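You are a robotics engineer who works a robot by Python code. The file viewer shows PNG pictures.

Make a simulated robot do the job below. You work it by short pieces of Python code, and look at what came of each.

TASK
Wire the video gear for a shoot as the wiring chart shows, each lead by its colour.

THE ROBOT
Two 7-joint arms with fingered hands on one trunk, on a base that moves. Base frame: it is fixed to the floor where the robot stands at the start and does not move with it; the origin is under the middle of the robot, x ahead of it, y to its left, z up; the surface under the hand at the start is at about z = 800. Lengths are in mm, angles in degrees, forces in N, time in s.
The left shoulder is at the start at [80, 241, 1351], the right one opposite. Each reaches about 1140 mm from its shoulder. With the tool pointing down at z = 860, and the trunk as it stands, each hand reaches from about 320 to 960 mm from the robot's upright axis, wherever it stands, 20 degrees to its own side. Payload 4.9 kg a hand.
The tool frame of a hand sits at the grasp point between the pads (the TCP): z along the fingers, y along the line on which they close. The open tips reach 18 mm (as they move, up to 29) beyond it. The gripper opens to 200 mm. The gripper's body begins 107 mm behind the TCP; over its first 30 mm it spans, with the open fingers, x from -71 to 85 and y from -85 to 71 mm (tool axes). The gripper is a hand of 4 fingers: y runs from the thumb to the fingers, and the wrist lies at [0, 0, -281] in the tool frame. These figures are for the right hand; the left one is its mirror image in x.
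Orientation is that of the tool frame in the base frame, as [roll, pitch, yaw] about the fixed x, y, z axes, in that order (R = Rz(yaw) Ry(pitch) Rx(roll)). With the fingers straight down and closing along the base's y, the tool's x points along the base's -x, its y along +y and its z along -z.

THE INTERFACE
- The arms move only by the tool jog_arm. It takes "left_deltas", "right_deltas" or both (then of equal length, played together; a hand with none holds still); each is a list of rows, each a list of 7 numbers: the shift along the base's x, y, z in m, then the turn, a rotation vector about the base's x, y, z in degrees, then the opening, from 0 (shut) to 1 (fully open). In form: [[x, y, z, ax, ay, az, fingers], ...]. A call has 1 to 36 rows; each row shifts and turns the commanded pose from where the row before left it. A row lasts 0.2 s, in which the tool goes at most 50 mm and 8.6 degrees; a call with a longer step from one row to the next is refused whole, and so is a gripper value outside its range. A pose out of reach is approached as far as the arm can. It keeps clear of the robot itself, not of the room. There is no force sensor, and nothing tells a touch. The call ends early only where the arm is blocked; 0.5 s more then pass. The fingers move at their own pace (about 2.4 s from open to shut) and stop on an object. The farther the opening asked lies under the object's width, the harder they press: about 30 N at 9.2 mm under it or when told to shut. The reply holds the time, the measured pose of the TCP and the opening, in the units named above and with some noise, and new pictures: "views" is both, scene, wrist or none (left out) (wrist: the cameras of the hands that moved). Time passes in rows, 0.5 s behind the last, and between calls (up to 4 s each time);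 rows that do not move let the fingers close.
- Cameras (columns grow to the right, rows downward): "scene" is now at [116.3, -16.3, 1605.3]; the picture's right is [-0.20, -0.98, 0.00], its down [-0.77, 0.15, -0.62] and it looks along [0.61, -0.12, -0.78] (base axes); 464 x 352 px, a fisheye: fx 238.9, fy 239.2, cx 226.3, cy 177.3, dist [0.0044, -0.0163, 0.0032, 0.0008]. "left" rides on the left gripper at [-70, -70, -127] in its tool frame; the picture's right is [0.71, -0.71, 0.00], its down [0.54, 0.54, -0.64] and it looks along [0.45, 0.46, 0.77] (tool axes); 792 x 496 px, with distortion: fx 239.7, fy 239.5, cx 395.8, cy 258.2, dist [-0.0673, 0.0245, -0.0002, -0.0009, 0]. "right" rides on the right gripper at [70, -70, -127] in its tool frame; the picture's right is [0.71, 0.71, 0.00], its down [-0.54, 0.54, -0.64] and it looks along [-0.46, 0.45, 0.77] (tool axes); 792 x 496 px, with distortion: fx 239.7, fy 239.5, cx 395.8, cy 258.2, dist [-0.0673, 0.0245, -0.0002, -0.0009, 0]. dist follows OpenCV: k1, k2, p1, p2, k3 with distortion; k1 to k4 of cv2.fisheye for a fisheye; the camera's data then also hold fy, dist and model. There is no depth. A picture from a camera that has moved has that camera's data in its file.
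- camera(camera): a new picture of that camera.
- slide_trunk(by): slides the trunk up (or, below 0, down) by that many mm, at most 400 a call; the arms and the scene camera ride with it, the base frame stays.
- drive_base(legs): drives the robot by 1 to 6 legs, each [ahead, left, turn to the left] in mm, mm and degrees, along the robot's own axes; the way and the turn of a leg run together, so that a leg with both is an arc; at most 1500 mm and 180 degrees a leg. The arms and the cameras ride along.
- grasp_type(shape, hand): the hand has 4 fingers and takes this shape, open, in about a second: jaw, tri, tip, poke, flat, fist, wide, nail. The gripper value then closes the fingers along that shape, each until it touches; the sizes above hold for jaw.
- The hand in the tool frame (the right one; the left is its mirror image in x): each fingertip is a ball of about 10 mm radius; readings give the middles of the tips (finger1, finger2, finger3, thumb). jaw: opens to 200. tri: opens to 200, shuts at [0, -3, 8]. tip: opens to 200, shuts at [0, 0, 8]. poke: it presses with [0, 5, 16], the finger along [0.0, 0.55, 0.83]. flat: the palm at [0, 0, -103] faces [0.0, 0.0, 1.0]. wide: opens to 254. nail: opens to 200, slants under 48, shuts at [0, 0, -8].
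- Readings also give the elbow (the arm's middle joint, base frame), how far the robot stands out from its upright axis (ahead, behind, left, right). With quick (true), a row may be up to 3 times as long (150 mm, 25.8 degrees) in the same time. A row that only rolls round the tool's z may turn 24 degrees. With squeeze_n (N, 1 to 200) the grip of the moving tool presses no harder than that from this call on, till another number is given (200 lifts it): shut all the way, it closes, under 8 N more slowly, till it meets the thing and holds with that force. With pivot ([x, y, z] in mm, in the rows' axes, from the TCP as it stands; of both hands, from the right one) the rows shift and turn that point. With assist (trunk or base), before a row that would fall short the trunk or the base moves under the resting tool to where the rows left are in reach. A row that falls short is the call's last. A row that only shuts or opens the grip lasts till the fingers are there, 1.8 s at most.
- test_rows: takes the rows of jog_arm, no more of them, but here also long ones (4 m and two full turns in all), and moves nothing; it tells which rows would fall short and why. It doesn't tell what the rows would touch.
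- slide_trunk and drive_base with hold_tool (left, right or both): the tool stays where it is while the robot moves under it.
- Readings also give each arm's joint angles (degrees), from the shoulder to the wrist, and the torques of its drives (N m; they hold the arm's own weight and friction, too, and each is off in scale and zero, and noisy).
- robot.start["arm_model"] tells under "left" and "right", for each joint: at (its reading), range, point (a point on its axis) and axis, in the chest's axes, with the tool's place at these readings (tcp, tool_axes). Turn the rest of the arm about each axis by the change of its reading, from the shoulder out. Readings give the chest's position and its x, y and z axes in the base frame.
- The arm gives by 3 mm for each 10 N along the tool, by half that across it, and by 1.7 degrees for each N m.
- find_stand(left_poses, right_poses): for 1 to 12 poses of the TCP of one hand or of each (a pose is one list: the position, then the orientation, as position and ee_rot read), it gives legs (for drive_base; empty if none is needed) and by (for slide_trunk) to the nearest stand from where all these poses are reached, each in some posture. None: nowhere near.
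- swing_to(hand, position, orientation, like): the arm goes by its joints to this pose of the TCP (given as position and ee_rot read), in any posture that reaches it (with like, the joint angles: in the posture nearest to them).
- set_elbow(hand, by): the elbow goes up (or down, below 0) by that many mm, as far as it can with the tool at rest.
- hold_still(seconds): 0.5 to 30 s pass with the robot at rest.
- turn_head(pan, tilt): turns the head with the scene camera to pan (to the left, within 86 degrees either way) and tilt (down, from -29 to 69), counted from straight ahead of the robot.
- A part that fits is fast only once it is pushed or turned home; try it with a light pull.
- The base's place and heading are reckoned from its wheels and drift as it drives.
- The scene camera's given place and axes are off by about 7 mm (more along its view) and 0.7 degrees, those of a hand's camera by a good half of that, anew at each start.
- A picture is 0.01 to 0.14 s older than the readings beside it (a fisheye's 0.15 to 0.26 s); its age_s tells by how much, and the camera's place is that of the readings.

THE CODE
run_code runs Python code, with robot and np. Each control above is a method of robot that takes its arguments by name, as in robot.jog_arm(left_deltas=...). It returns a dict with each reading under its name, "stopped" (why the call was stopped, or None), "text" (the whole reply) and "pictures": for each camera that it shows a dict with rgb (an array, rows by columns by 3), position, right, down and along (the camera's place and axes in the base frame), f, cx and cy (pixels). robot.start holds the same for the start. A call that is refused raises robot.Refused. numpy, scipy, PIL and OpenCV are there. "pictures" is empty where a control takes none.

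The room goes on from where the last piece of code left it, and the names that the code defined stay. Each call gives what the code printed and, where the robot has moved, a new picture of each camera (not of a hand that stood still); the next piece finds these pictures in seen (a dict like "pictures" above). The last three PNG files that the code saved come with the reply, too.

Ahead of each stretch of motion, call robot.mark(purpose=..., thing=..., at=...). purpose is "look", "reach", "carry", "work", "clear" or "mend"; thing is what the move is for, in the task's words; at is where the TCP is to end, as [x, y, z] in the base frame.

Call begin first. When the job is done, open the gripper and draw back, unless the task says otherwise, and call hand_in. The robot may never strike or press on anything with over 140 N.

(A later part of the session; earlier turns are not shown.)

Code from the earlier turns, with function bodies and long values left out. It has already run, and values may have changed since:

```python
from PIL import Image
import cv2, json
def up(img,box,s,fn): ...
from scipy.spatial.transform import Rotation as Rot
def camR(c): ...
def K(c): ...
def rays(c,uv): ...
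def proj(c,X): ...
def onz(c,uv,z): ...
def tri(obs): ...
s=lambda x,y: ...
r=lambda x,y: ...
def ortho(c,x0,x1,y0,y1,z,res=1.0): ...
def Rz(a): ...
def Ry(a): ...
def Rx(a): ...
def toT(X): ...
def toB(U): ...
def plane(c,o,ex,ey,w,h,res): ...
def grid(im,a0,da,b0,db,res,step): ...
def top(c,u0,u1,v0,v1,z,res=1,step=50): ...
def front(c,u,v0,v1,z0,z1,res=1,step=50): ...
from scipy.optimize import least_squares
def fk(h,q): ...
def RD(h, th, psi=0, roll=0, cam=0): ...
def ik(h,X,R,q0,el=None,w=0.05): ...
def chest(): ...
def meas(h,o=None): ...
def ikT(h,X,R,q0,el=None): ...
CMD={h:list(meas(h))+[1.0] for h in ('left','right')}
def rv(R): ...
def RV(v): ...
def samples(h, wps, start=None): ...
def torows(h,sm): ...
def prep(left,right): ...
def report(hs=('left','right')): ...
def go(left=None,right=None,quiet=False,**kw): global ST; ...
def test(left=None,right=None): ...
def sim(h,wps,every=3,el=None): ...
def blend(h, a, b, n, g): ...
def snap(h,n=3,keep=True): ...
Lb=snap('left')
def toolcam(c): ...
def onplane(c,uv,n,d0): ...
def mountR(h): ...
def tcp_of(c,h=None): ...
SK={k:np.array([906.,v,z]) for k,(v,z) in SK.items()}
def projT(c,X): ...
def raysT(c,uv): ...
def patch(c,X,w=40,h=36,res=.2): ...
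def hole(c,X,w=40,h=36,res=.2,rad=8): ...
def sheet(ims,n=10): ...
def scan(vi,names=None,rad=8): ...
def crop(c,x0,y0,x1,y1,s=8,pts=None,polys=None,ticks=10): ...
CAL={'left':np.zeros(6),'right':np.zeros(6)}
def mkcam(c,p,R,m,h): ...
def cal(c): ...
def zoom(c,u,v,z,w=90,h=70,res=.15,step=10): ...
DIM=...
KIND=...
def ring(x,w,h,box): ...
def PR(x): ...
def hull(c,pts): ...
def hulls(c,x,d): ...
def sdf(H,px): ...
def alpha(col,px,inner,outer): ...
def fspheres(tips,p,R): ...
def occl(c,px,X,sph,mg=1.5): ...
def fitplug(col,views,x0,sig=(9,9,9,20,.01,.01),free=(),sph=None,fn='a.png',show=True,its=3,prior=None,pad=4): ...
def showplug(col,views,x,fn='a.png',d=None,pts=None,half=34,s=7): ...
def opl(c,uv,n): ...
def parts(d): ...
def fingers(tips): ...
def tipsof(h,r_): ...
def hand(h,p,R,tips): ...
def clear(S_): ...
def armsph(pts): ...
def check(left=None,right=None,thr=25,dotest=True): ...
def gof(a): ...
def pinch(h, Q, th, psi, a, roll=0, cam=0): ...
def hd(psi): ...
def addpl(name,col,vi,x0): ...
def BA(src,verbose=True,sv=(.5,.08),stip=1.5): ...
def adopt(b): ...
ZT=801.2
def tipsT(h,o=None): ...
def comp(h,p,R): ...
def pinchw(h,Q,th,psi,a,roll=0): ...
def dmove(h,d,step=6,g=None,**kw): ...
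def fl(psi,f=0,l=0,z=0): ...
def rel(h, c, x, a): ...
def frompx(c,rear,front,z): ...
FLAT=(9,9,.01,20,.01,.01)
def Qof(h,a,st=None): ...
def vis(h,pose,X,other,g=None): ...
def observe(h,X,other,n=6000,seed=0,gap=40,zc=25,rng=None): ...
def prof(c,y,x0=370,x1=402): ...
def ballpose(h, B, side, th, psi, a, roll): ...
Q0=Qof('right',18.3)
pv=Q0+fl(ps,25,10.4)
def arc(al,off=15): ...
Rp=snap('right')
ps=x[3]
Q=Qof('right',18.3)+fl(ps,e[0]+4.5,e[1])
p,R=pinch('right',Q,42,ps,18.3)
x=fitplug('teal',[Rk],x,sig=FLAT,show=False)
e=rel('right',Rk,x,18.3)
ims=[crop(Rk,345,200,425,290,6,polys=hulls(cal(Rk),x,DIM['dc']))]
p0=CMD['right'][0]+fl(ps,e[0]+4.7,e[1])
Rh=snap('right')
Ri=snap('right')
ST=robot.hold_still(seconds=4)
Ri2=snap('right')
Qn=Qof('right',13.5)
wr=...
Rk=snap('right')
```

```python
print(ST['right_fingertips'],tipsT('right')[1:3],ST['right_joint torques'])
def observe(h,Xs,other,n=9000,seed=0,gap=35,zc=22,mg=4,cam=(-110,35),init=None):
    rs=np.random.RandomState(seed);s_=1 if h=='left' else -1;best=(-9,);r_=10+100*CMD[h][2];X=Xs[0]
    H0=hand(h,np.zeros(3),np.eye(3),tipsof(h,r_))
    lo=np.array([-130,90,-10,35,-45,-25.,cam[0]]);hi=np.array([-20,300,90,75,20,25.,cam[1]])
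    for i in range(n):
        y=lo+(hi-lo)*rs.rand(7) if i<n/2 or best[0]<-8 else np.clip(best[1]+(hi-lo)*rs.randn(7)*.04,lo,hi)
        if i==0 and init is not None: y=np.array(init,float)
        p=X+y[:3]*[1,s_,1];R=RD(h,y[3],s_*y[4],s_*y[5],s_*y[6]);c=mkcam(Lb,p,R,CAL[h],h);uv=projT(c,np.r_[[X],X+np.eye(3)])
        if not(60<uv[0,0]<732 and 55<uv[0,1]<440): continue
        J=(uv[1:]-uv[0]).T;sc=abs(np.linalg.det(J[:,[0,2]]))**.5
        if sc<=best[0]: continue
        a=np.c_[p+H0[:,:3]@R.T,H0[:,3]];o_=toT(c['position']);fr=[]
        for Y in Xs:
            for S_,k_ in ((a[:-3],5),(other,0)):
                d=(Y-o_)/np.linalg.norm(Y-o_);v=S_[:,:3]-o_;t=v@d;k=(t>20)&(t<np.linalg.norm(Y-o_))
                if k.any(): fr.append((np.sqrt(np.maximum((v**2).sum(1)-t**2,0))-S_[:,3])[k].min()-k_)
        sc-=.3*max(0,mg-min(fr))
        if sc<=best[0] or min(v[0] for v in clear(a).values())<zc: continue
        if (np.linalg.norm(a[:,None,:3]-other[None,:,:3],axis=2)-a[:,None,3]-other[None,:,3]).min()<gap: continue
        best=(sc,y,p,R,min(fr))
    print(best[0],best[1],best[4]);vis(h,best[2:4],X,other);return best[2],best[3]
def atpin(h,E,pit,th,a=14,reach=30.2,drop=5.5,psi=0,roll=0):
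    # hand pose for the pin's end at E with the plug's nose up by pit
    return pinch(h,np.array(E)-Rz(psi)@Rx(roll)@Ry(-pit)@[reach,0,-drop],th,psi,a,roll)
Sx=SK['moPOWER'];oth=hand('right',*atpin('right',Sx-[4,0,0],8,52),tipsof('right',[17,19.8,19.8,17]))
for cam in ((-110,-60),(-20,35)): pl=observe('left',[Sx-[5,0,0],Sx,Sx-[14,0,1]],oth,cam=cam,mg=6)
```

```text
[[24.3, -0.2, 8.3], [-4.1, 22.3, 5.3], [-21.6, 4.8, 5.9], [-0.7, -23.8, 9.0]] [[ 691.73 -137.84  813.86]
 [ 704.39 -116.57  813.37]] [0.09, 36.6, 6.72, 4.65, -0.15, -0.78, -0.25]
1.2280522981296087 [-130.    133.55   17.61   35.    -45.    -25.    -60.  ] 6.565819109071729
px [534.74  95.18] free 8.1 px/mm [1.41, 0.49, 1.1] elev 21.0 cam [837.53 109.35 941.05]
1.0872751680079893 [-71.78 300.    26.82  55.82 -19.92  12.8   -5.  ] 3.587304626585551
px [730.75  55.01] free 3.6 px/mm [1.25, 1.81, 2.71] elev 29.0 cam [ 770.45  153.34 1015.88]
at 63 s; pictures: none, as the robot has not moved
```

```python
Qn=Qof('right',17.5)
pl=(Sx+[-95,290,30],RD('left',56,-15,10,0))
vis('left',pl,Sx-[5,0,0],oth)
wr=[(*pinch('right',Qn+[0,0,1.5],44,-36,17.5),None),(*pinch('right',Qn+[6,-3,1.5],44,-62,17.5),None,10,6),(*pinch('right',Qn+[6,-3,12],44,-62,17.5),None,6),(*pinch('right',Qn+[6,-3,12],44,-62,18.7),gof(18.7))]
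check([(*pl,None)],wr,dotest=False,thr=15)
```

```text
px [720.88  47.4 ] free 2.4 px/mm [1.19, 1.87, 2.64] elev 30.0 cam [ 752.4   137.59 1018.85]
{('right', 'table'): (2.7, 0.0, 23.0), 'hands': (56.0, 6.0)}
left qmin [  39.   88. -147.  131.  -20.  -78. -113.    0.] qmax [  79.   95. -141.  135.  -13.  -51. -107.    0.] end [  39.   88. -147.  131.  -13.  -78. -109.    0.]
right qmin [   2.   88. -140.  114.   48.  -97.  -52.    0.] qmax [   4.   89. -133.  125.   68.  -95.  -43.    0.] end [   4.   88. -133.  115.   68.  -97.  -44.    0.]
at 63 s; pictures: none, as the robot has not moved
```

```python
go([(*pl,None,40)],wr);Rk=snap('right');Lk=snap('left');print(ST['right_fingertips'])
Image.fromarray(crop(Rk,320,180,460,320,6)).save('a.png')
```

```text
left pos [808.2  146.08 870.3 ] err [-1.41 -1.43  0.62] rot [-0.12  0.07  0.08] gap 40.5 q [  56.8   74.5 -138.2  131.7  -16.7  -73.2 -132.5] el [ 553.7   555.73 1203.  ]
right pos [ 708.07 -137.61  843.5 ] err [ 0.36  0.36 -0.24] rot [-0.06  0.06  0.26] gap 31.8 q [   6.    85.2 -130.3  115.2   65.  -100.9  -45. ] el [ 737.25 -283.54 1288.5 ]
[[26.0, 0.6, 8.0], [-0.3, 26.1, 8.2], [-26.1, 0.0, 7.7], [-0.3, -26.4, 8.5]]
at 66 s; pictures: scene, right, left, a.png
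```

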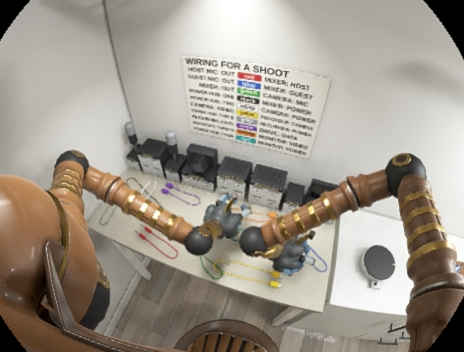

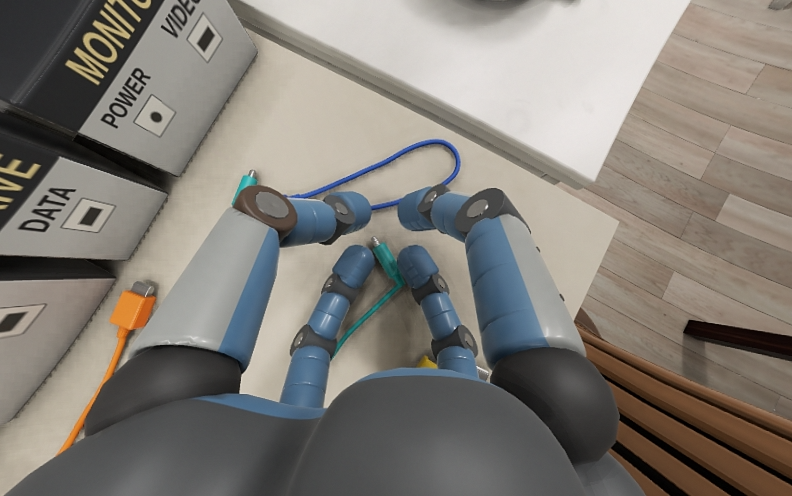

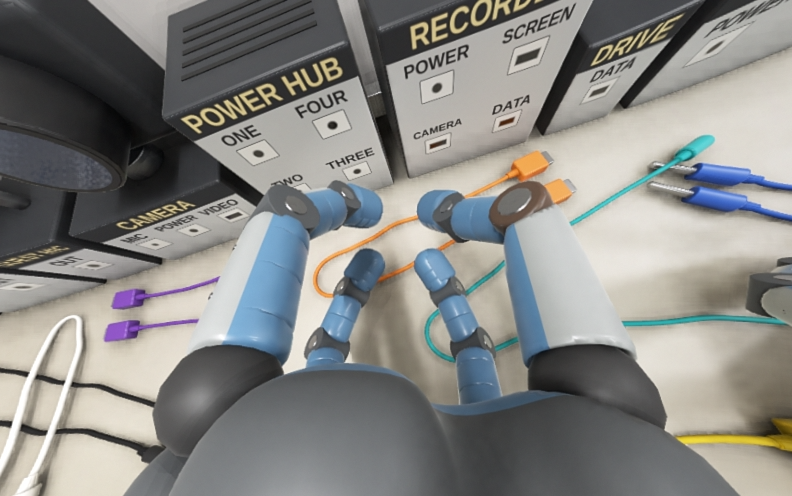

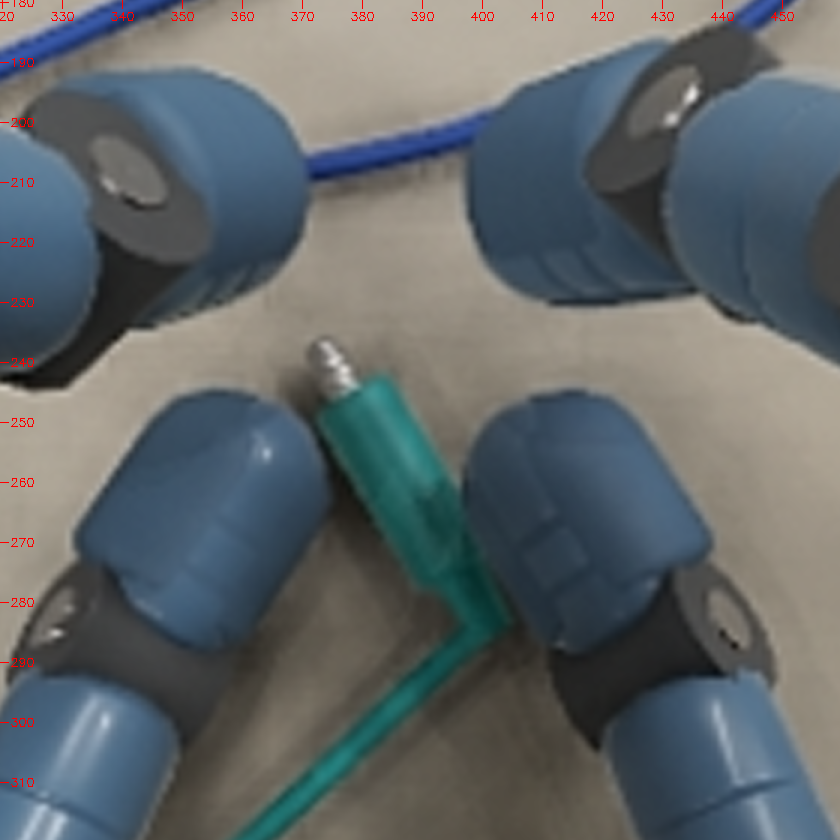

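```python
DONE=set()
def allsph(skip=None):
    return np.concatenate([hand(h,*meas(h),np.array(ST[h+'_fingertips']))[:(-3 if h==skip else None)] for h in ('left','right')])
def localize(c,rad=4.5,verbose=True,S_=None,excl=()):
    if 'tcp0' not in c:
        p1,R1=c['tcp'];c['tcp0']=(p1,R1);c['sph']=allsph(c['h'])
    p0,R0_=c['tcp0'];h=c['h'];y=np.zeros(6);S_=c['sph']
    for it in range(2):
        cc=mkcam(c,p0+y[:3],RV(y[3:])@R0_,CAL[h],h);ob=[]
        for k,X in SK.items():
            if k in DONE or k in excl: continue
            uv=projT(cc,X+np.array([[0,0,0],[0,1,0],[0,0,1]]));o_=toT(cc['position'])
            if not(10<uv[0,0]<782 and 8<uv[0,1]<488): continue
            sv=np.linalg.svd(uv[1:]-uv[0])[1]
            if sv[1]<.22: continue
            w=8 if 'VIDEO' in k or 'DATA' in k or k in('drive','rSCREEN','rCAMERA') else 4
            if occl(cc,projT(cc,X+np.array([[0,w,0],[0,-w,0],[0,0,4],[0,0,-4]])),X,S_,0).any(): continue
            Y,_=hole(cc,X,rad=(rad if it else rad+2.5))
            if Y is not None and np.linalg.norm(Y-X)<(9 if it==0 else 3.5): ob.append((k,projT(cc,Y)[0]))
        if not ob: print('no sockets');return []
        XX=np.array([SK[k] for k,_ in ob]);U=np.array([u for _,u in ob])
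        f=lambda y:np.r_[(projT(mkcam(c,p0+y[:3],RV(y[3:])@R0_,CAL[h],h),XX)-U).ravel()/.25,y/[1.2,1.2,1.2,.12,.12,.12]]
        s_=least_squares(f,y,loss='cauchy',f_scale=2.5);y=s_.x
    c['tcp']=(p0+y[:3],RV(y[3:])@R0_);c['ob']=ob;res=np.linalg.norm(s_.fun[:-6].reshape(-1,2),axis=1)*.25
    if verbose: print(h,'shift',y,{k:round(float(e),2) for (k,_),e in zip(ob,res)})
    return ob
localize(Lk);localize(Rk)
x=fitplug('teal',[Rk],frompx(Rk,(394,275),(379,246),ZT+5.5),sig=FLAT,show=False);e=rel('right',Rk,x,18.7);print(x,e)
Qc=Qof('right',18.7);pv=Qc+fl(x[3],e[0]-11,e[1]);pv[2]=810.5
def arcp(psi,off=15.2,r_=36): return pv+fl(psi,r_,off)
wr=[(*ballpose('right',arcp(x[3],20)+[0,0,10],1,38,-62,18.7,-12),None,15),(*ballpose('right',arcp(x[3],20),1,38,-62,18.7,-12),None,10)]+[(*ballpose('right',arcp(a_),1,38,-62,18.7,-12),None,8) for a_ in (-45,-60,-76)]
wr+=[(*pinch('right',pv+fl(-72,15.5,0,14),44,-72,18.7),None,12,6)]
check(None,wr,dotest=False,thr=15)
go(None,wr);Rk=snap('right');Image.fromarray(crop(Rk,320,180,460,320,6)).save('a.png')
```

```text
left shift [ 1.21  0.88  0.88  0.09 -0.01  0.14] {'mGUEST': 0.08, 'gmic': 0.19, 'cMIC': 0.09, 'cPOWER': 0.1, 'cVIDEO': 0.12, 'ONE': 0.08, 'FOUR': 0.09, 'THREE': 0.08, 'rPOWER': 0.08, 'rSCREEN': 0.02, 'rCAMERA': 0.21, 'rDATA': 0.13, 'drive': 0.05, 'moPOWER': 0.08}
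right shift [ 0.83 -1.33  1.1   0.04 -0.03 -0.09] {'drive': 0.07, 'moPOWER': 0.06, 'moVIDEO': 0.07}
[ 704.91 -132.14  806.7   -31.66   -0.      0.  ] [-13.99  -0.26 -19.16]
{('right', 'table'): (-1.7, 2.0, 41.0), 'hands': (50.6, 2.0)}
right qmin [   5.   85. -129.  108.   69. -100.  -61.    0.] qmax [  11.   85. -127.  113.   73.  -96.  -39.    0.] end [   5.   85. -129.  112.   72. -100.  -39.    0.]
right pos [ 690.45 -140.11  843.6 ] err [0.63 0.24 0.36] rot [-0.48  0.16  0.06] gap 31.9 q [   6.5   83.3 -127.6  112.6   71.2 -103.1  -39.2] el [ 735.12 -283.29 1269.7 ]
at 69 s; pictures: scene, right, a.png
```

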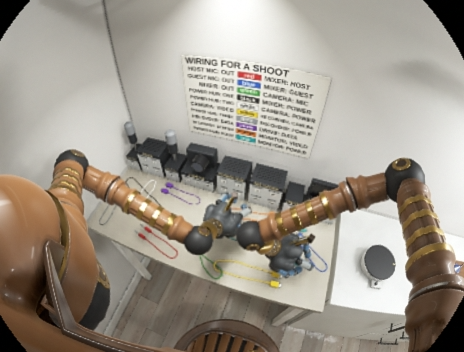

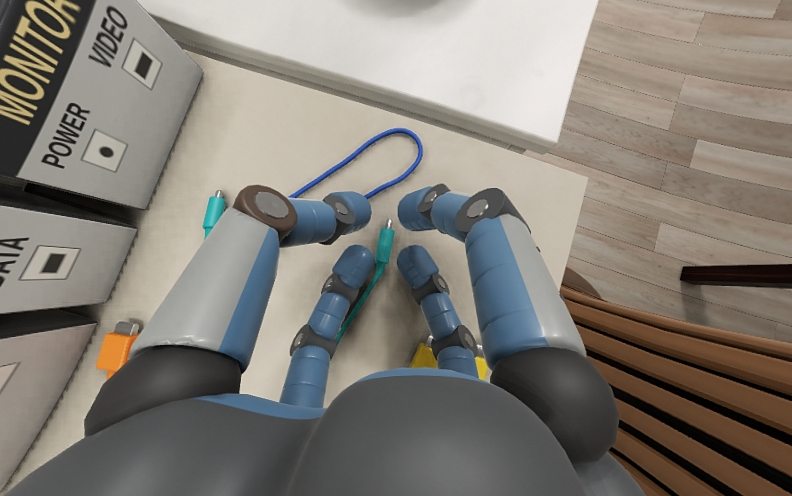

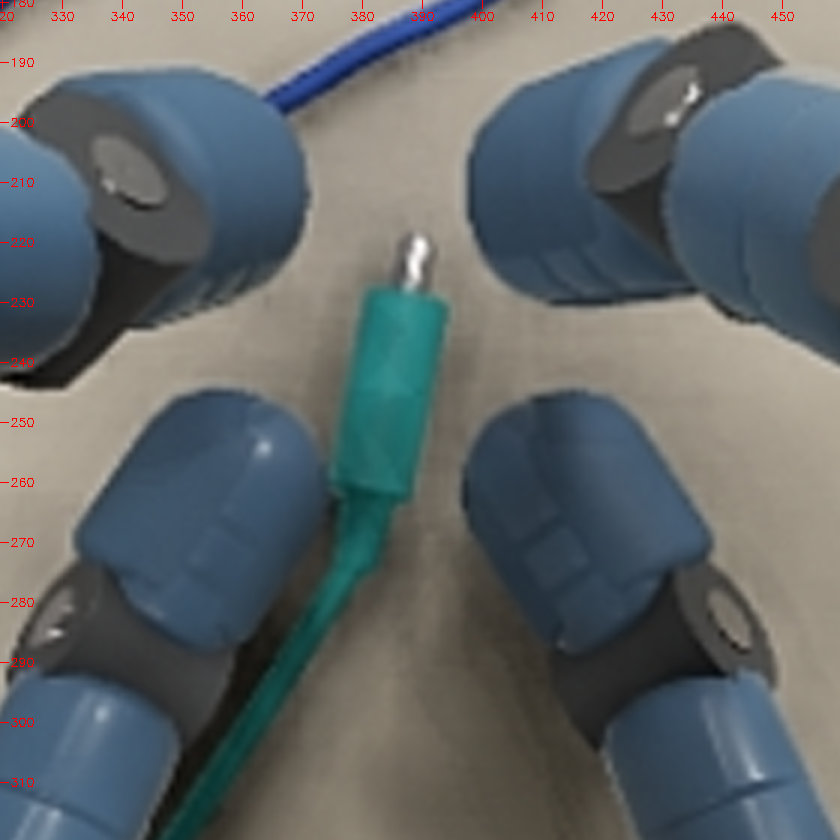

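```python
localize(Rk);x=fitplug('teal',[Rk],frompx(Rk,(381,261),(387,229),ZT+5.5),sig=FLAT,show=False);print(x)
off=Rk['tcp'][0]-CMD['right'][0];print('true-cmd',off)
ps=x[3];Q=x[:3]-hd(ps)*(13.85-5.2);Q[2]=809.4
p,R=pinch('right',Q-off,44,ps,16.5)
robot.mark(purpose="reach",thing="teal lead, first plug",at=toB(p).tolist())
go(None,[(p+[0,0,11],R,gof(16.5),12),(p,None,None,5)])
Rq=snap('right',2);localize(Rq);x=fitplug('teal',[Rq],x,sig=FLAT,show=False);e=rel('right',Rq,x,16.5);print(x,e,ST['right_fingertips'])
Image.fromarray(crop(Rq,345,200,425,290,6,polys=hulls(cal(Rq),x,DIM['dc']))).save('a.png')
```

```text
right shift [ 0.   -0.6   0.65  0.1  -0.02 -0.11] {'drive': 0.06, 'moPOWER': 0.05, 'moVIDEO': 0.11}
[ 693.42 -143.92  806.7   -82.7    -0.      0.  ]
true-cmd [ 0.64 -0.36  1.  ]
right pos [ 692.72 -139.8   825.9 ] err [0.23 1.44 0.29] rot [-0.11  0.15  0.36] gap 26.5 q [   7.5   80.5 -126.1  106.    75.1 -102.6  -36.4] el [ 734.31 -292.06 1255.3 ]
right shift [ 0.35 -2.29  1.13  0.04 -0.04 -0.09] {'moPOWER': 0.07, 'moVIDEO': 0.06}
[ 693.16 -144.16  806.7   -82.52   -0.      0.  ] [-5.48 -0.13 -3.11] [[22.8, 0.0, 8.3], [1.1, 20.5, 6.9], [-20.8, -1.3, 6.5], [-0.3, -22.6, 8.7]]
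at 70 s; pictures: scene, right, a.png
```

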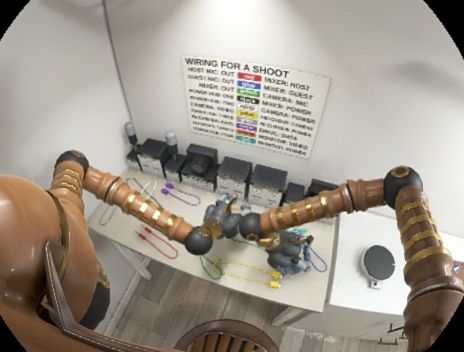

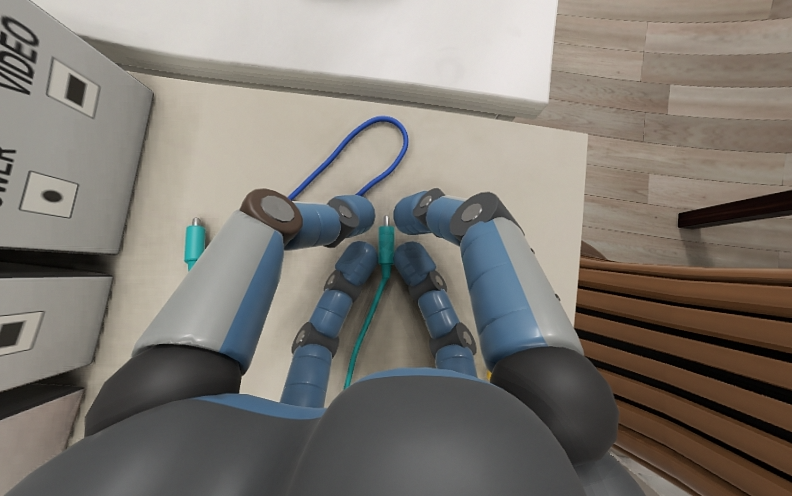

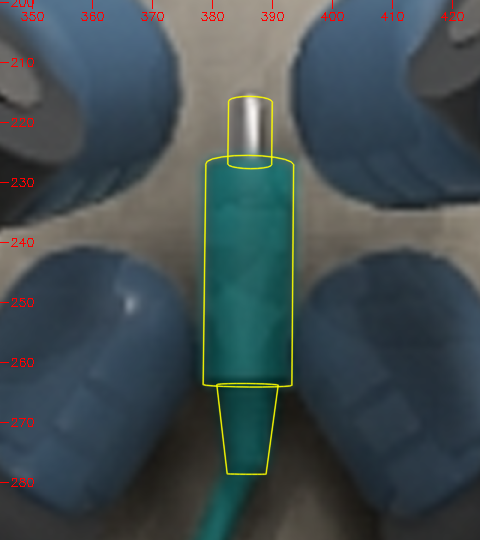

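```python
def grel(c,x):
    p,R=c['tcp'];return R.T@(x[:3]-p),R.T@PR(x)
def holdpose(G,col,E,pit,yaw=0,roll=0):
    d=DIM[KIND[col]];Rp=Rz(yaw)@Ry(-pit)@Rx(roll);R=Rp@G[1].T
    return np.array(E)-Rp[:,0]*(d['L']/2+d['tl'])-R@G[0],R
def xof(G,p,R):
    Rp=R@G[1];e=Rot.from_matrix(Rp).as_euler('ZYX',degrees=True);return np.r_[p+R@G[0],e[0],-e[1],e[2]]
def pinend(col,x): d=DIM[KIND[col]];return x[:3]+PR(x)[:,0]*(d['L']/2+d['tl'])
G=grel(Rq,x);Sx=SK['moPOWER'];off=np.array([0.3,-0.8,1.0])
pe,Re_=holdpose(G,'teal',Sx+[-6,0,0],9);pe=pe-off
print({k:round(v[0],1) for k,v in clear(hand('right',pe,Re_,tipsof('right',[17,19.5,19.5,17]))).items() if v[0]<20})
p0,R0_=CMD['right'][:2]
def mid(t,dz=0,a=None,b=None): 
    a=a or (p0,R0_);b=b or (pe,Re_);return a[0]+(b[0]-a[0])*t+[0,0,dz],RV(rv(b[1]@a[1].T)*t)@a[1]
robot.mark(purpose="carry",thing="teal lead, first plug",at=toB(pe).tolist())
wr=[(None,None,14/200),(p0+[0,0,14],None,None,14),(mid(.15,25)[0],mid(.2)[1],None,60,18),(pe+[-22,0,3],Re_,None,60,18),(pe,None,None,14)]
go(None,wr,quick=True);Rm=snap('right',1);Lm=snap('left',1);print(ST['time_s'],ST['right_fingertips'])
localize(Lm);localize(Rm)
x0=xof(G,*Rm['tcp']);print(x0)
Image.fromarray(np.hstack([crop(Rm,355,190,415,280,8,polys=hulls(cal(Rm),x0,DIM['dc'])),crop(Lm,680,10,790,100,8,polys=hulls(cal(Lm),x0,DIM['dc']))])).save('a.png')
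```

```text
{'mon': np.float64(8.5)}
right pos [ 873.94 -140.78  854.8 ] err [ 2.43  0.75 -0.21] rot [-0.17 -0.06  0.04] gap 14.3 q [  21.5   91.2 -144.   120.6    7.   -78.2  -87.1] el [ 717.27 -408.07 1335.6 ]
74.3 [[17.1, 0.1, 8.2], [0.3, 17.4, 9.1], [-16.3, 0.1, 7.6], [-0.5, -16.9, 8.1]]
left shift [1.29 0.98 2.36 0.05 0.04 0.17] {'mGUEST': 0.04, 'gmic': 0.02, 'cMIC': 0.11, 'cPOWER': 0.1, 'cVIDEO': 0.18, 'ONE': 0.14, 'FOUR': 0.15, 'THREE': 0.11, 'rPOWER': 0.09, 'rSCREEN': 0.08, 'rCAMERA': 0.23, 'rDATA': 0.12, 'drive': 0.06}
right shift [ 1.12  1.12  1.79 -0.12  0.03 -0.03] {'rSCREEN': 0.16, 'rCAMERA': 0.27, 'rDATA': 0.19}
[ 880.3  -139.94  836.84    0.07    9.03   -0.3 ]
at 74 s; pictures: scene, right, a.png
```

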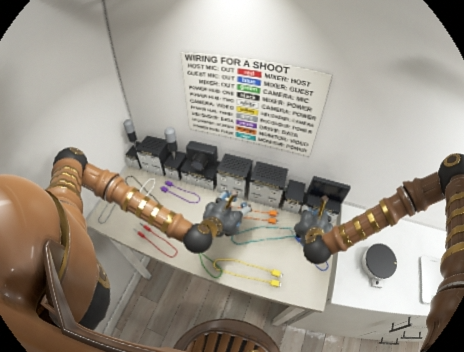

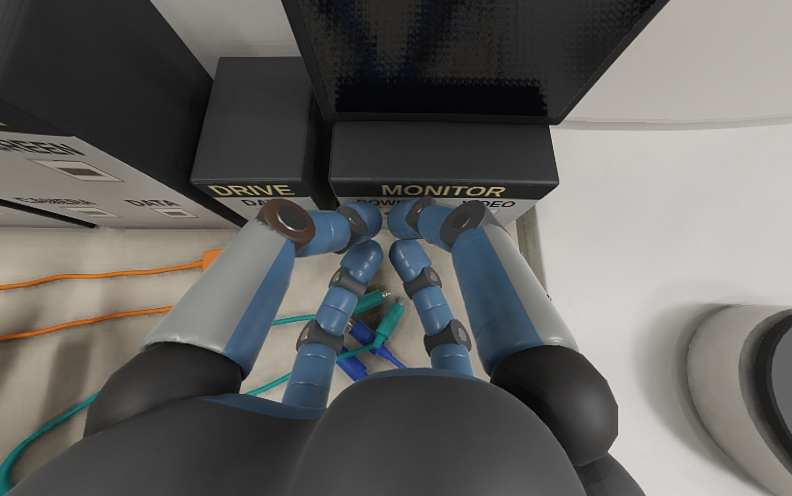

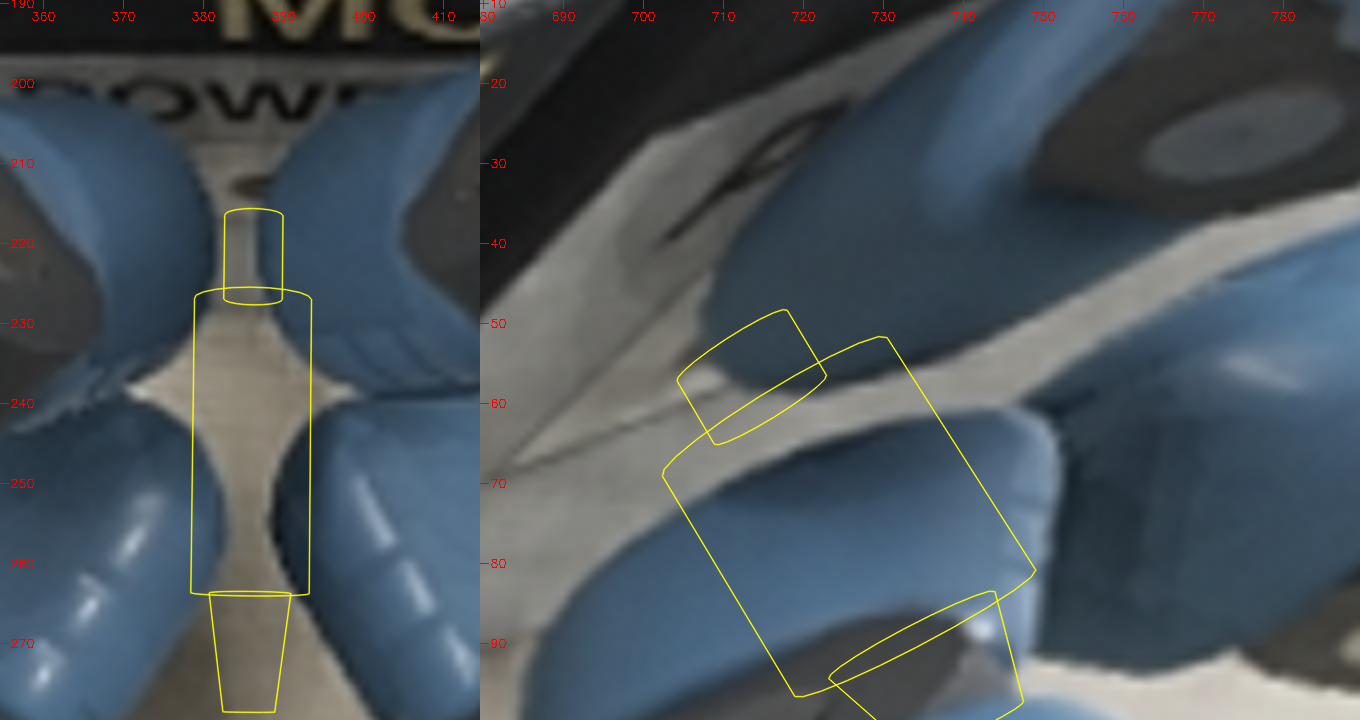

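```python
def overview(views,u0=540,u1=920,v0=-280,v1=750,res=.7,z=None,fn='a.png'):
    z=z or ZT+4;us=u1-np.arange(int((u1-u0)/res))*res;vs=v1-np.arange(int((v1-v0)/res))*res
    U,V=np.meshgrid(us,vs,indexing='ij');X=np.c_[U.ravel(),V.ravel(),np.full(U.size,z)]
    best=np.full(U.size,-1.);out=np.zeros((U.size,3),np.uint8)
    for c in views:
        cc=c if c['h']=='scene' else cal(c);H,W=c['rgb'].shape[:2];uv=np.nan_to_num(projT(cc,X),nan=-99);o_=toT(cc['position'])
        ok=(uv[:,0]>0)&(uv[:,0]<W-1)&(uv[:,1]>0)&(uv[:,1]<H-1)
        if 'sph' not in c: c['sph']=allsph(c['h'])
        I,J=np.meshgrid(np.arange(0,W,2),np.arange(0,H,2));m=occl(cc,np.c_[I.ravel(),J.ravel()],o_+[0,0,-3000],c['sph'],2).reshape(I.shape)
        hid=m[np.clip(uv[:,1]//2,0,m.shape[0]-1).astype(int),np.clip(uv[:,0]//2,0,m.shape[1]-1).astype(int)]
        d=np.linalg.norm(X-o_,axis=1);sc=np.where(ok,(o_[2]-z)**.5/d**1.5*np.where(hid,1e-3,1),-1)
        uv=uv.astype(np.float32);im=cv2.remap(c['rgb'],uv[:,0].reshape(U.shape),uv[:,1].reshape(U.shape),cv2.INTER_CUBIC).reshape(-1,3)
        k=sc>best;out[k]=im[k];best[k]=sc[k]
    im=grid(out.reshape(*U.shape,3),v1,-1,u1,-1,res,50)
    if fn: Image.fromarray(im).save(fn)
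    return im
Sn=snap('scene',3,False);Rn=snap('right',2,False);Ln=snap('left',2,False)
_=overview([Sn,Rn,Ln])
```

```text
at 74 s; pictures: a.png
```

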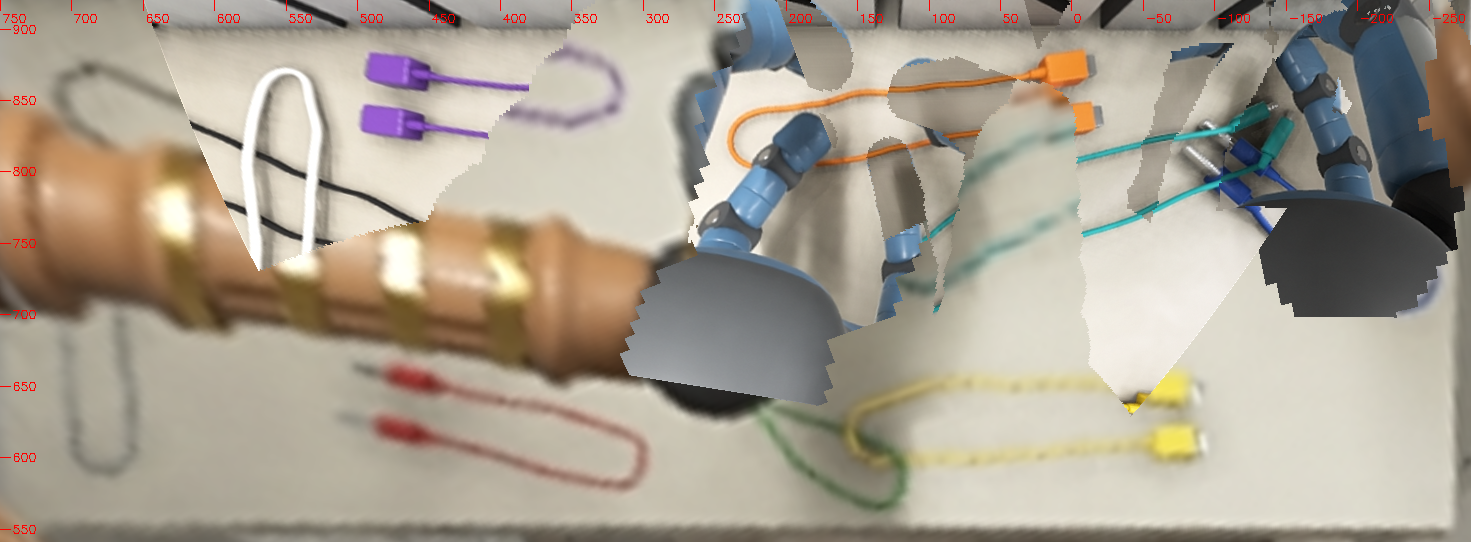

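```python
def RN(psi,pit=0,roll=0):
    # nail hand: tool x along the heading psi, fingers down
    return Rz(psi)@Ry(-pit)@Rx(roll)@np.diag([1.,-1,-1])
def nailtips(h,r_=15):
    s_=1 if h=='right' else -1;return np.array([[s_*145,0,-11.5],[0,r_,-8],[-s_*145,0,-11.5],[0,-r_,-8]],float)
def fingers(tips):
    out=[]
    for t in np.array(tips,float):
        r_=np.hypot(*t[:2]);e=np.r_[t[:2]/r_,0];z=np.array([0,0,1.]);I=lambda y:np.interp(r_,[10,30,110,145],y)
        if t[2]<-2 and r_<60: out.append([t,e*(r_+23)+z*(t[2]-7),e*(r_+53)-z*43,e*57-z*105])
        else: out.append([t,e*I([30,48,112,136])+z*I([-5,-8,-16,-34]),e*I([56,68,100,110])+z*I([-37,-43,-54,-66]),e*57-z*105])
    return np.array(out)
def gapS(a,b):
    d=np.linalg.norm(a[:,None,:3]-b[None,:,:3],axis=2)-a[:,None,3]-b[None,:,3];i=np.unravel_index(d.argmin(),d.shape);return round(d.min(),1),int(i[0]),int(i[1])
for psi in (30,60,90):
  F=np.array([730,120,960.]);Rp=Rz(psi)@Ry(40)
  for flip in (0,180):
    Rg_=RN(psi,-40)@Rz(flip);pg=F+Rp@[-3,0,4]+8*Rg_[:,2]
    for j7 in (-100,100):
        q,e,pts=ikT('left',pg,Rg_,[50,76,-100,110,40,-80,j7],1230)
        if e<1: print('giver',psi,flip,q.round(),pts[3].round());break
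  for cam in (90,-90,0):
    Rr=RD('right',80,psi,0,cam);pr=F+Rp@[-21,0,0]-8*Rr[:,2]
    q,e,pts=ikT('right',pr,Rr,[30,76,-130,110,0,-60,cam-100],1230);print('  recv',cam,q.round(),round(e),pts[3].round(),pts[5].round(),gapS(hand('left',pg,Rg_,nailtips('left')),hand('right',pr,Rr,tipsof('right',16))))
psi=60;Rp=Rz(psi)@Ry(40);Rg_=RN(psi,-40);pg=F+Rp@[-3,0,4]+8*Rg_[:,2];Rr=RD('right',80,psi,0,90);pr=F+Rp@[-21,0,0]-8*Rr[:,2]
o=test([(np.array([760,300,1000.]),RD('left',30,0,0,0),None),(pg+[0,50,20],Rg_,.05),(pg,Rg_,.05,20),(None,None,None)],[(np.array([780,-150,950.]),RD('right',70,20,0,45),.15),(pr-Rr[:,2]*120,Rr,.15),(pr-Rr[:,2]*60,Rr,.15,10),(pr,Rr,.06,5)])
```

```text
giver 30 0 [ 49.  74. -99. 100. 112. -90.  -9.] [ 608.  514. 1228.]
giver 30 180 [ 49.  74. -99. 100. 112. -90. 171.] [ 608.  514. 1228.]
  recv 90 [   7.   77. -139.  129.  -28. -102.  -16.] 0 [ 721. -290. 1227.] [ 470.  -30. 1024.] (np.float64(-1.1), 54, 0)
  recv -90 [ -12.   90. -147.  129.   -8. -110. -172.] 18 [ 727. -154. 1325.] [ 466.  -14. 1035.] (np.float64(-1.1), 54, 36)
  recv 0 [   7.   77. -139.  129.  -28. -102. -106.] 0 [ 721. -290. 1228.] [ 470.  -30. 1024.] (np.float64(-1.1), 54, 18)
giver 60 0 [  61.   74. -103.  111.  110.  -71.   14.] [ 538.  574. 1228.]
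giver 60 180 [  61.   74. -103.  111.  109.  -71. -166.] [ 538.  574. 1228.]
  recv 90 [  36.   77. -137.  127.  -53.  -47.  -19.] 0 [ 655. -493. 1229.] [ 580. -140. 1024.] (np.float64(-1.1), 18, 18)
  recv -90 [  21.   91. -147.  124.  -60.  -58. -172.] 35 [ 718. -404. 1336.] [ 616. -151. 1023.] (np.float64(-1.1), 18, 54)
  recv 0 [  36.   77. -137.  127.  -53.  -47. -109.] 0 [ 656. -492. 1229.] [ 580. -140. 1024.] (np.float64(-1.1), 18, 36)
giver 90 0 [  72.   75. -108.  124.   94.  -53.   46.] [ 468.  613. 1229.]
giver 90 180 [  72.   75. -108.  124.   94.  -53. -134.] [ 468.  613. 1229.]
  recv 90 [  42.   76. -126.  111.   30.   19. -107.] 0 [ 630. -528. 1228.] [ 730. -180. 1024.] (np.float64(-1.1), 18, 18)
  recv -90 [  42.   76. -126.  111. -149.  -20. -108.] 0 [ 632. -527. 1230.] [ 730. -180. 1024.] (np.float64(-1.1), 18, 54)
  recv 0 [  42.   76. -126.  111. -149.  -20.  -18.] 0 [ 632. -527. 1230.] [ 730. -180. 1024.] (np.float64(-1.1), 18, 36)
31 rows: every row is in reach
left fingertips at the last pose, as now bent (base frame): [[658.0, -287.0, 974.0], [693.0, -303.0, 954.0], [699.0, -265.0, 935.0], [664.0, -251.0, 954.0]]
right fingertips at the last pose, as now bent (base frame): [[678.0, -292.0, 961.0], [668.0, -271.0, 961.0], [670.0, -269.0, 985.0], [682.0, -290.0, 985.0]]
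at 74 s; pictures: scene
```

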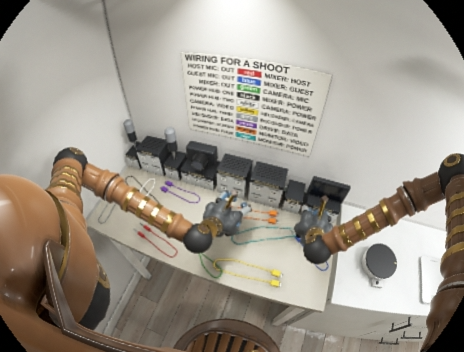

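```python
localize(Ln)
Image.fromarray(top(cal(Ln),620,920,-220,420,ZT+3,.5,20)).save('a.png')
```

```text
left shift [1.29 0.98 2.36 0.05 0.04 0.17] {'mGUEST': 0.04, 'gmic': 0.02, 'cMIC': 0.09, 'cPOWER': 0.11, 'cVIDEO': 0.14, 'ONE': 0.14, 'FOUR': 0.15, 'THREE': 0.11, 'rPOWER': 0.09, 'rSCREEN': 0.1, 'rCAMERA': 0.22, 'rDATA': 0.12, 'drive': 0.05}
at 74 s; pictures: a.png
```

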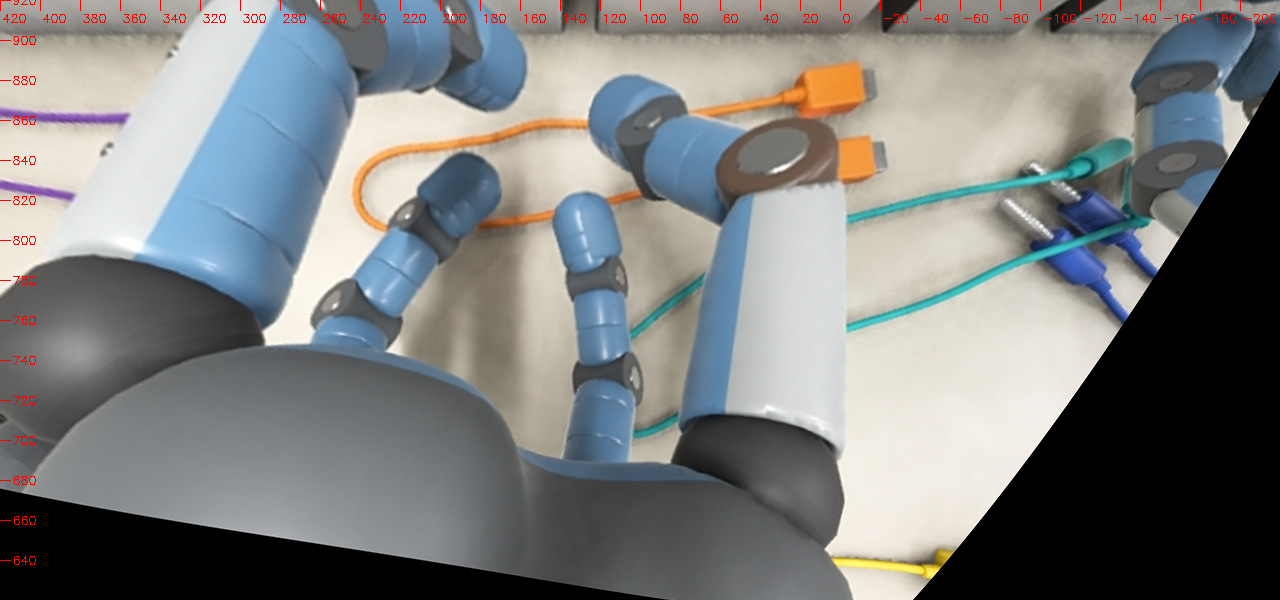

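```python
Rv=RN(-75)
def vert(u,v,zb): return np.array([u,v,zb+8.])   # TCP for tip centres at zb, fingers down
wl=[(vert(760,80,860),Rv,0,30),(vert(743,62,830),None,None,30),(vert(743,62,810),None,None,10),(vert(715,125,810),None,None,18),(vert(700,235,810),None,None,18),(vert(705,225,850),None,None,20),(vert(745,60,940),None,None,45)]
Rw=RD('right',80,60,0,90)
wr=[(CMD['right'][0]+[-50,-10,40],None,.2,30),(np.array([760,-190,990.]),RD('right',70,30,0,45),None),(np.array([700,-170,1010.]),Rw,None)]
check(wl,wr,thr=15)
```

```text
{'hands': (141.8, 6.0), ('left', 'table'): (-1.6, 26.0, 0.0)}
left qmin [  40.   70. -135.  114.   -9.  -95. -129.    0.] qmax [ 66.  74. -96. 131.  70. -77. -84.   0.] end [ 41.  70. -96. 121.  70. -95. -84.   0.]
right qmin [  24.   91. -146.  123. -110.  -85.  -92.    0.] qmax [  75.   91. -141.  141.    6.  -27.   28.    0.] end [  75.   91. -144.  132. -110.  -30.   28.    0.]
35 rows: every row is in reach
left
at 74 s; pictures: scene
```

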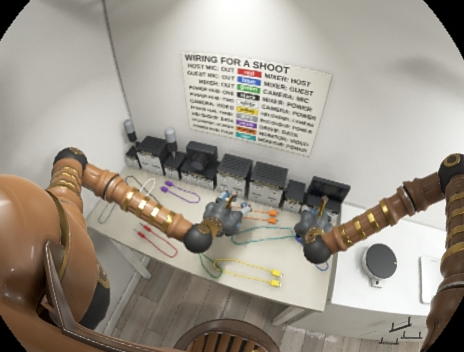

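```python
wl=[(vert(760,80,860),Rv,0,30),(vert(743,62,830),None,None,30),(vert(743,62,809.5),None,None,10),(vert(715,125,809.5),None,None,18),(vert(700,235,809.5),None,None,18),(vert(705,225,850),None,None,20),(vert(730,40,930),None,None,45)]
wr=[(CMD['right'][0]+[-50,-10,40],None,.7,30),(np.array([760,-220,990.]),RD('right',70,20,0,45),None),(np.array([700,-240,1000.]),RD('right',80,30,0,90),None)]
robot.mark(purpose="mend",thing="teal lead",at=toB(vert(700,235,810)).tolist())
go(wl,wr)
ST=robot.grasp_type(shape='nail',hand='left');CMD['left'][2]=1.
go([(None,None,.11),(None,None,None),(None,None,None)],None);print(ST['left_fingertips'])
Ls=snap('left');Rs=snap('right');Sn=snap('scene',2,False)
up(Ls['rgb'],(290,150,510,320),6,'a.png')
```

```text
left pos [730.28  39.08 938.3 ] err [ 0.28 -0.92  0.3 ] rot [ 0.19  0.05 -0.2 ] gap 0.1 q [ 39.2  66.1 -93.9 123.1  67.6 -99.8 -82. ] el [ 640.14  439.52 1165.2 ]
right pos [ 701.3 -240.6 1001.1] err [ 1.3 -0.6  1.1] rot [-0.2   0.15  0.06] gap 140.0 q [  98.    78.1 -146.7  142.   -69.1  -31.   -23.2] el [ 253.08 -692.76 1223.  ]
left pos [730.34  38.99 938.3 ] err [ 0.34 -1.01  0.3 ] rot [ 0.19  0.05 -0.2 ] gap 21.6 q [ 39.2  66.1 -93.9 123.1  67.6 -99.8 -82. ] el [ 640.14  439.52 1165.2 ]
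[[-145.0, 0.6, -13.3], [0.1, 20.2, -8.3], [143.5, 0.2, -11.4], [0.5, -20.9, -7.3]]
at 88 s; pictures: scene, right, left, a.png
```

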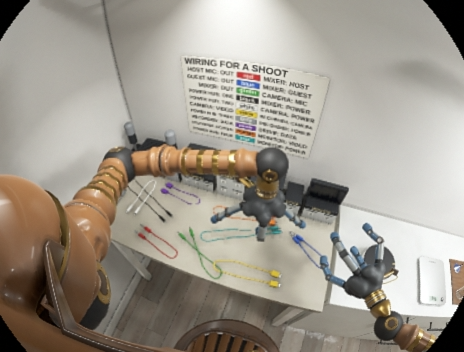

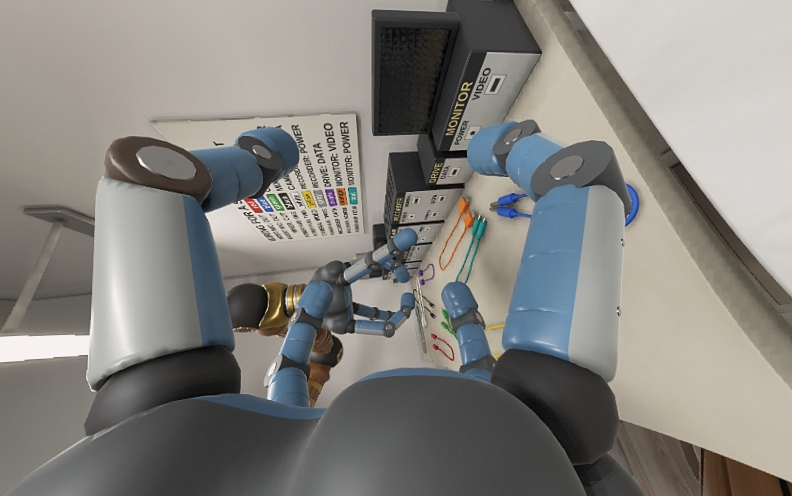

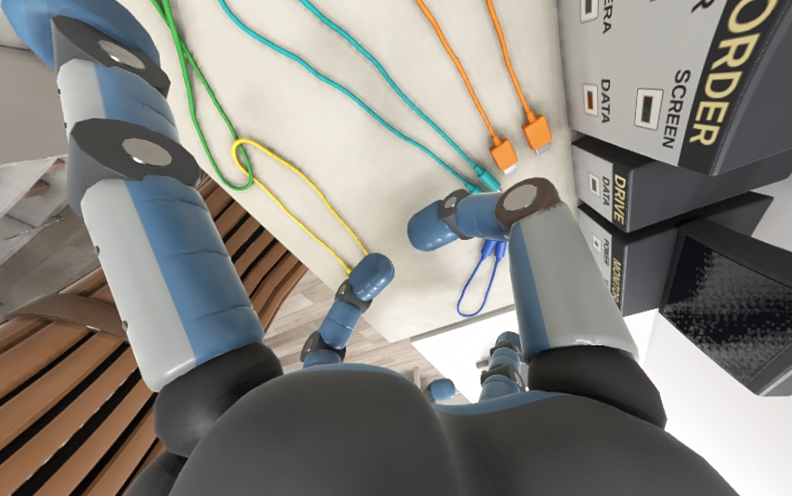

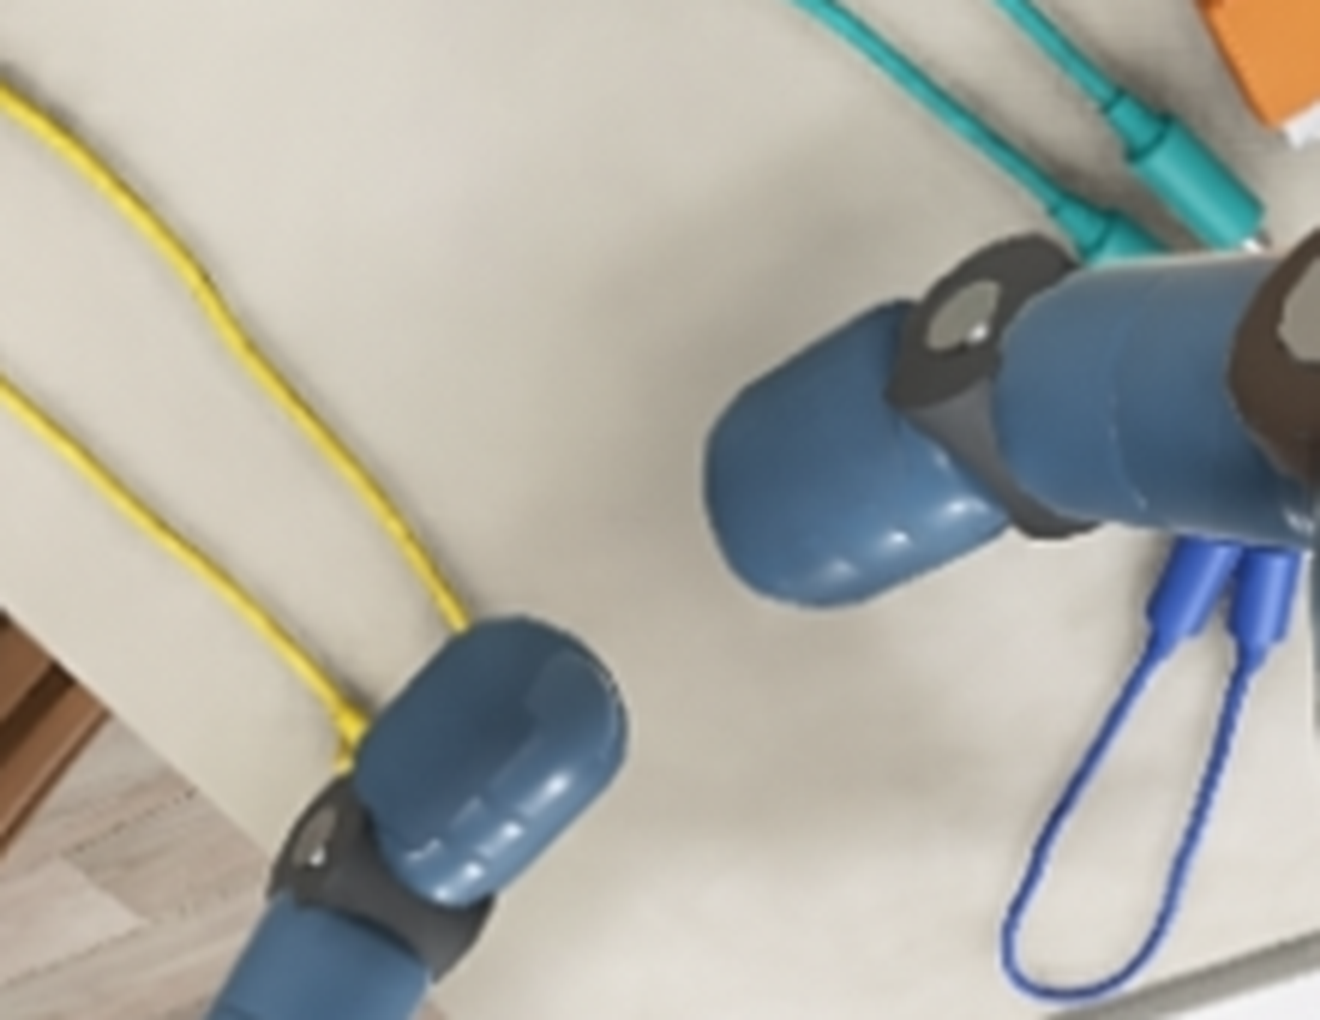

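```python
localize(Ls);localize(Rs)
Image.fromarray(np.hstack([top(cal(Ls),660,920,-200,120,ZT+5,.4,20),top(cal(Rs),660,920,-200,120,ZT+5,.4,20)])).save('a.png')
Image.fromarray(front(cal(Rs),1003,-100,430,1000,1370,.5)).save('b.png')
```

```text
left shift [ 0.44  0.36  0.11 -0.1  -0.07  0.08] {'rSCREEN': 0.17, 'rDATA': 0.09, 'drive': 0.14, 'moPOWER': 0.11}
right shift [-1.09 -1.33 -0.34 -0.05  0.03  0.09] {'rSCREEN': 0.17, 'rDATA': 0.19, 'drive': 0.11, 'moPOWER': 0.02, 'moVIDEO': 0.19}
at 88 s; pictures: a.png, b.png
```

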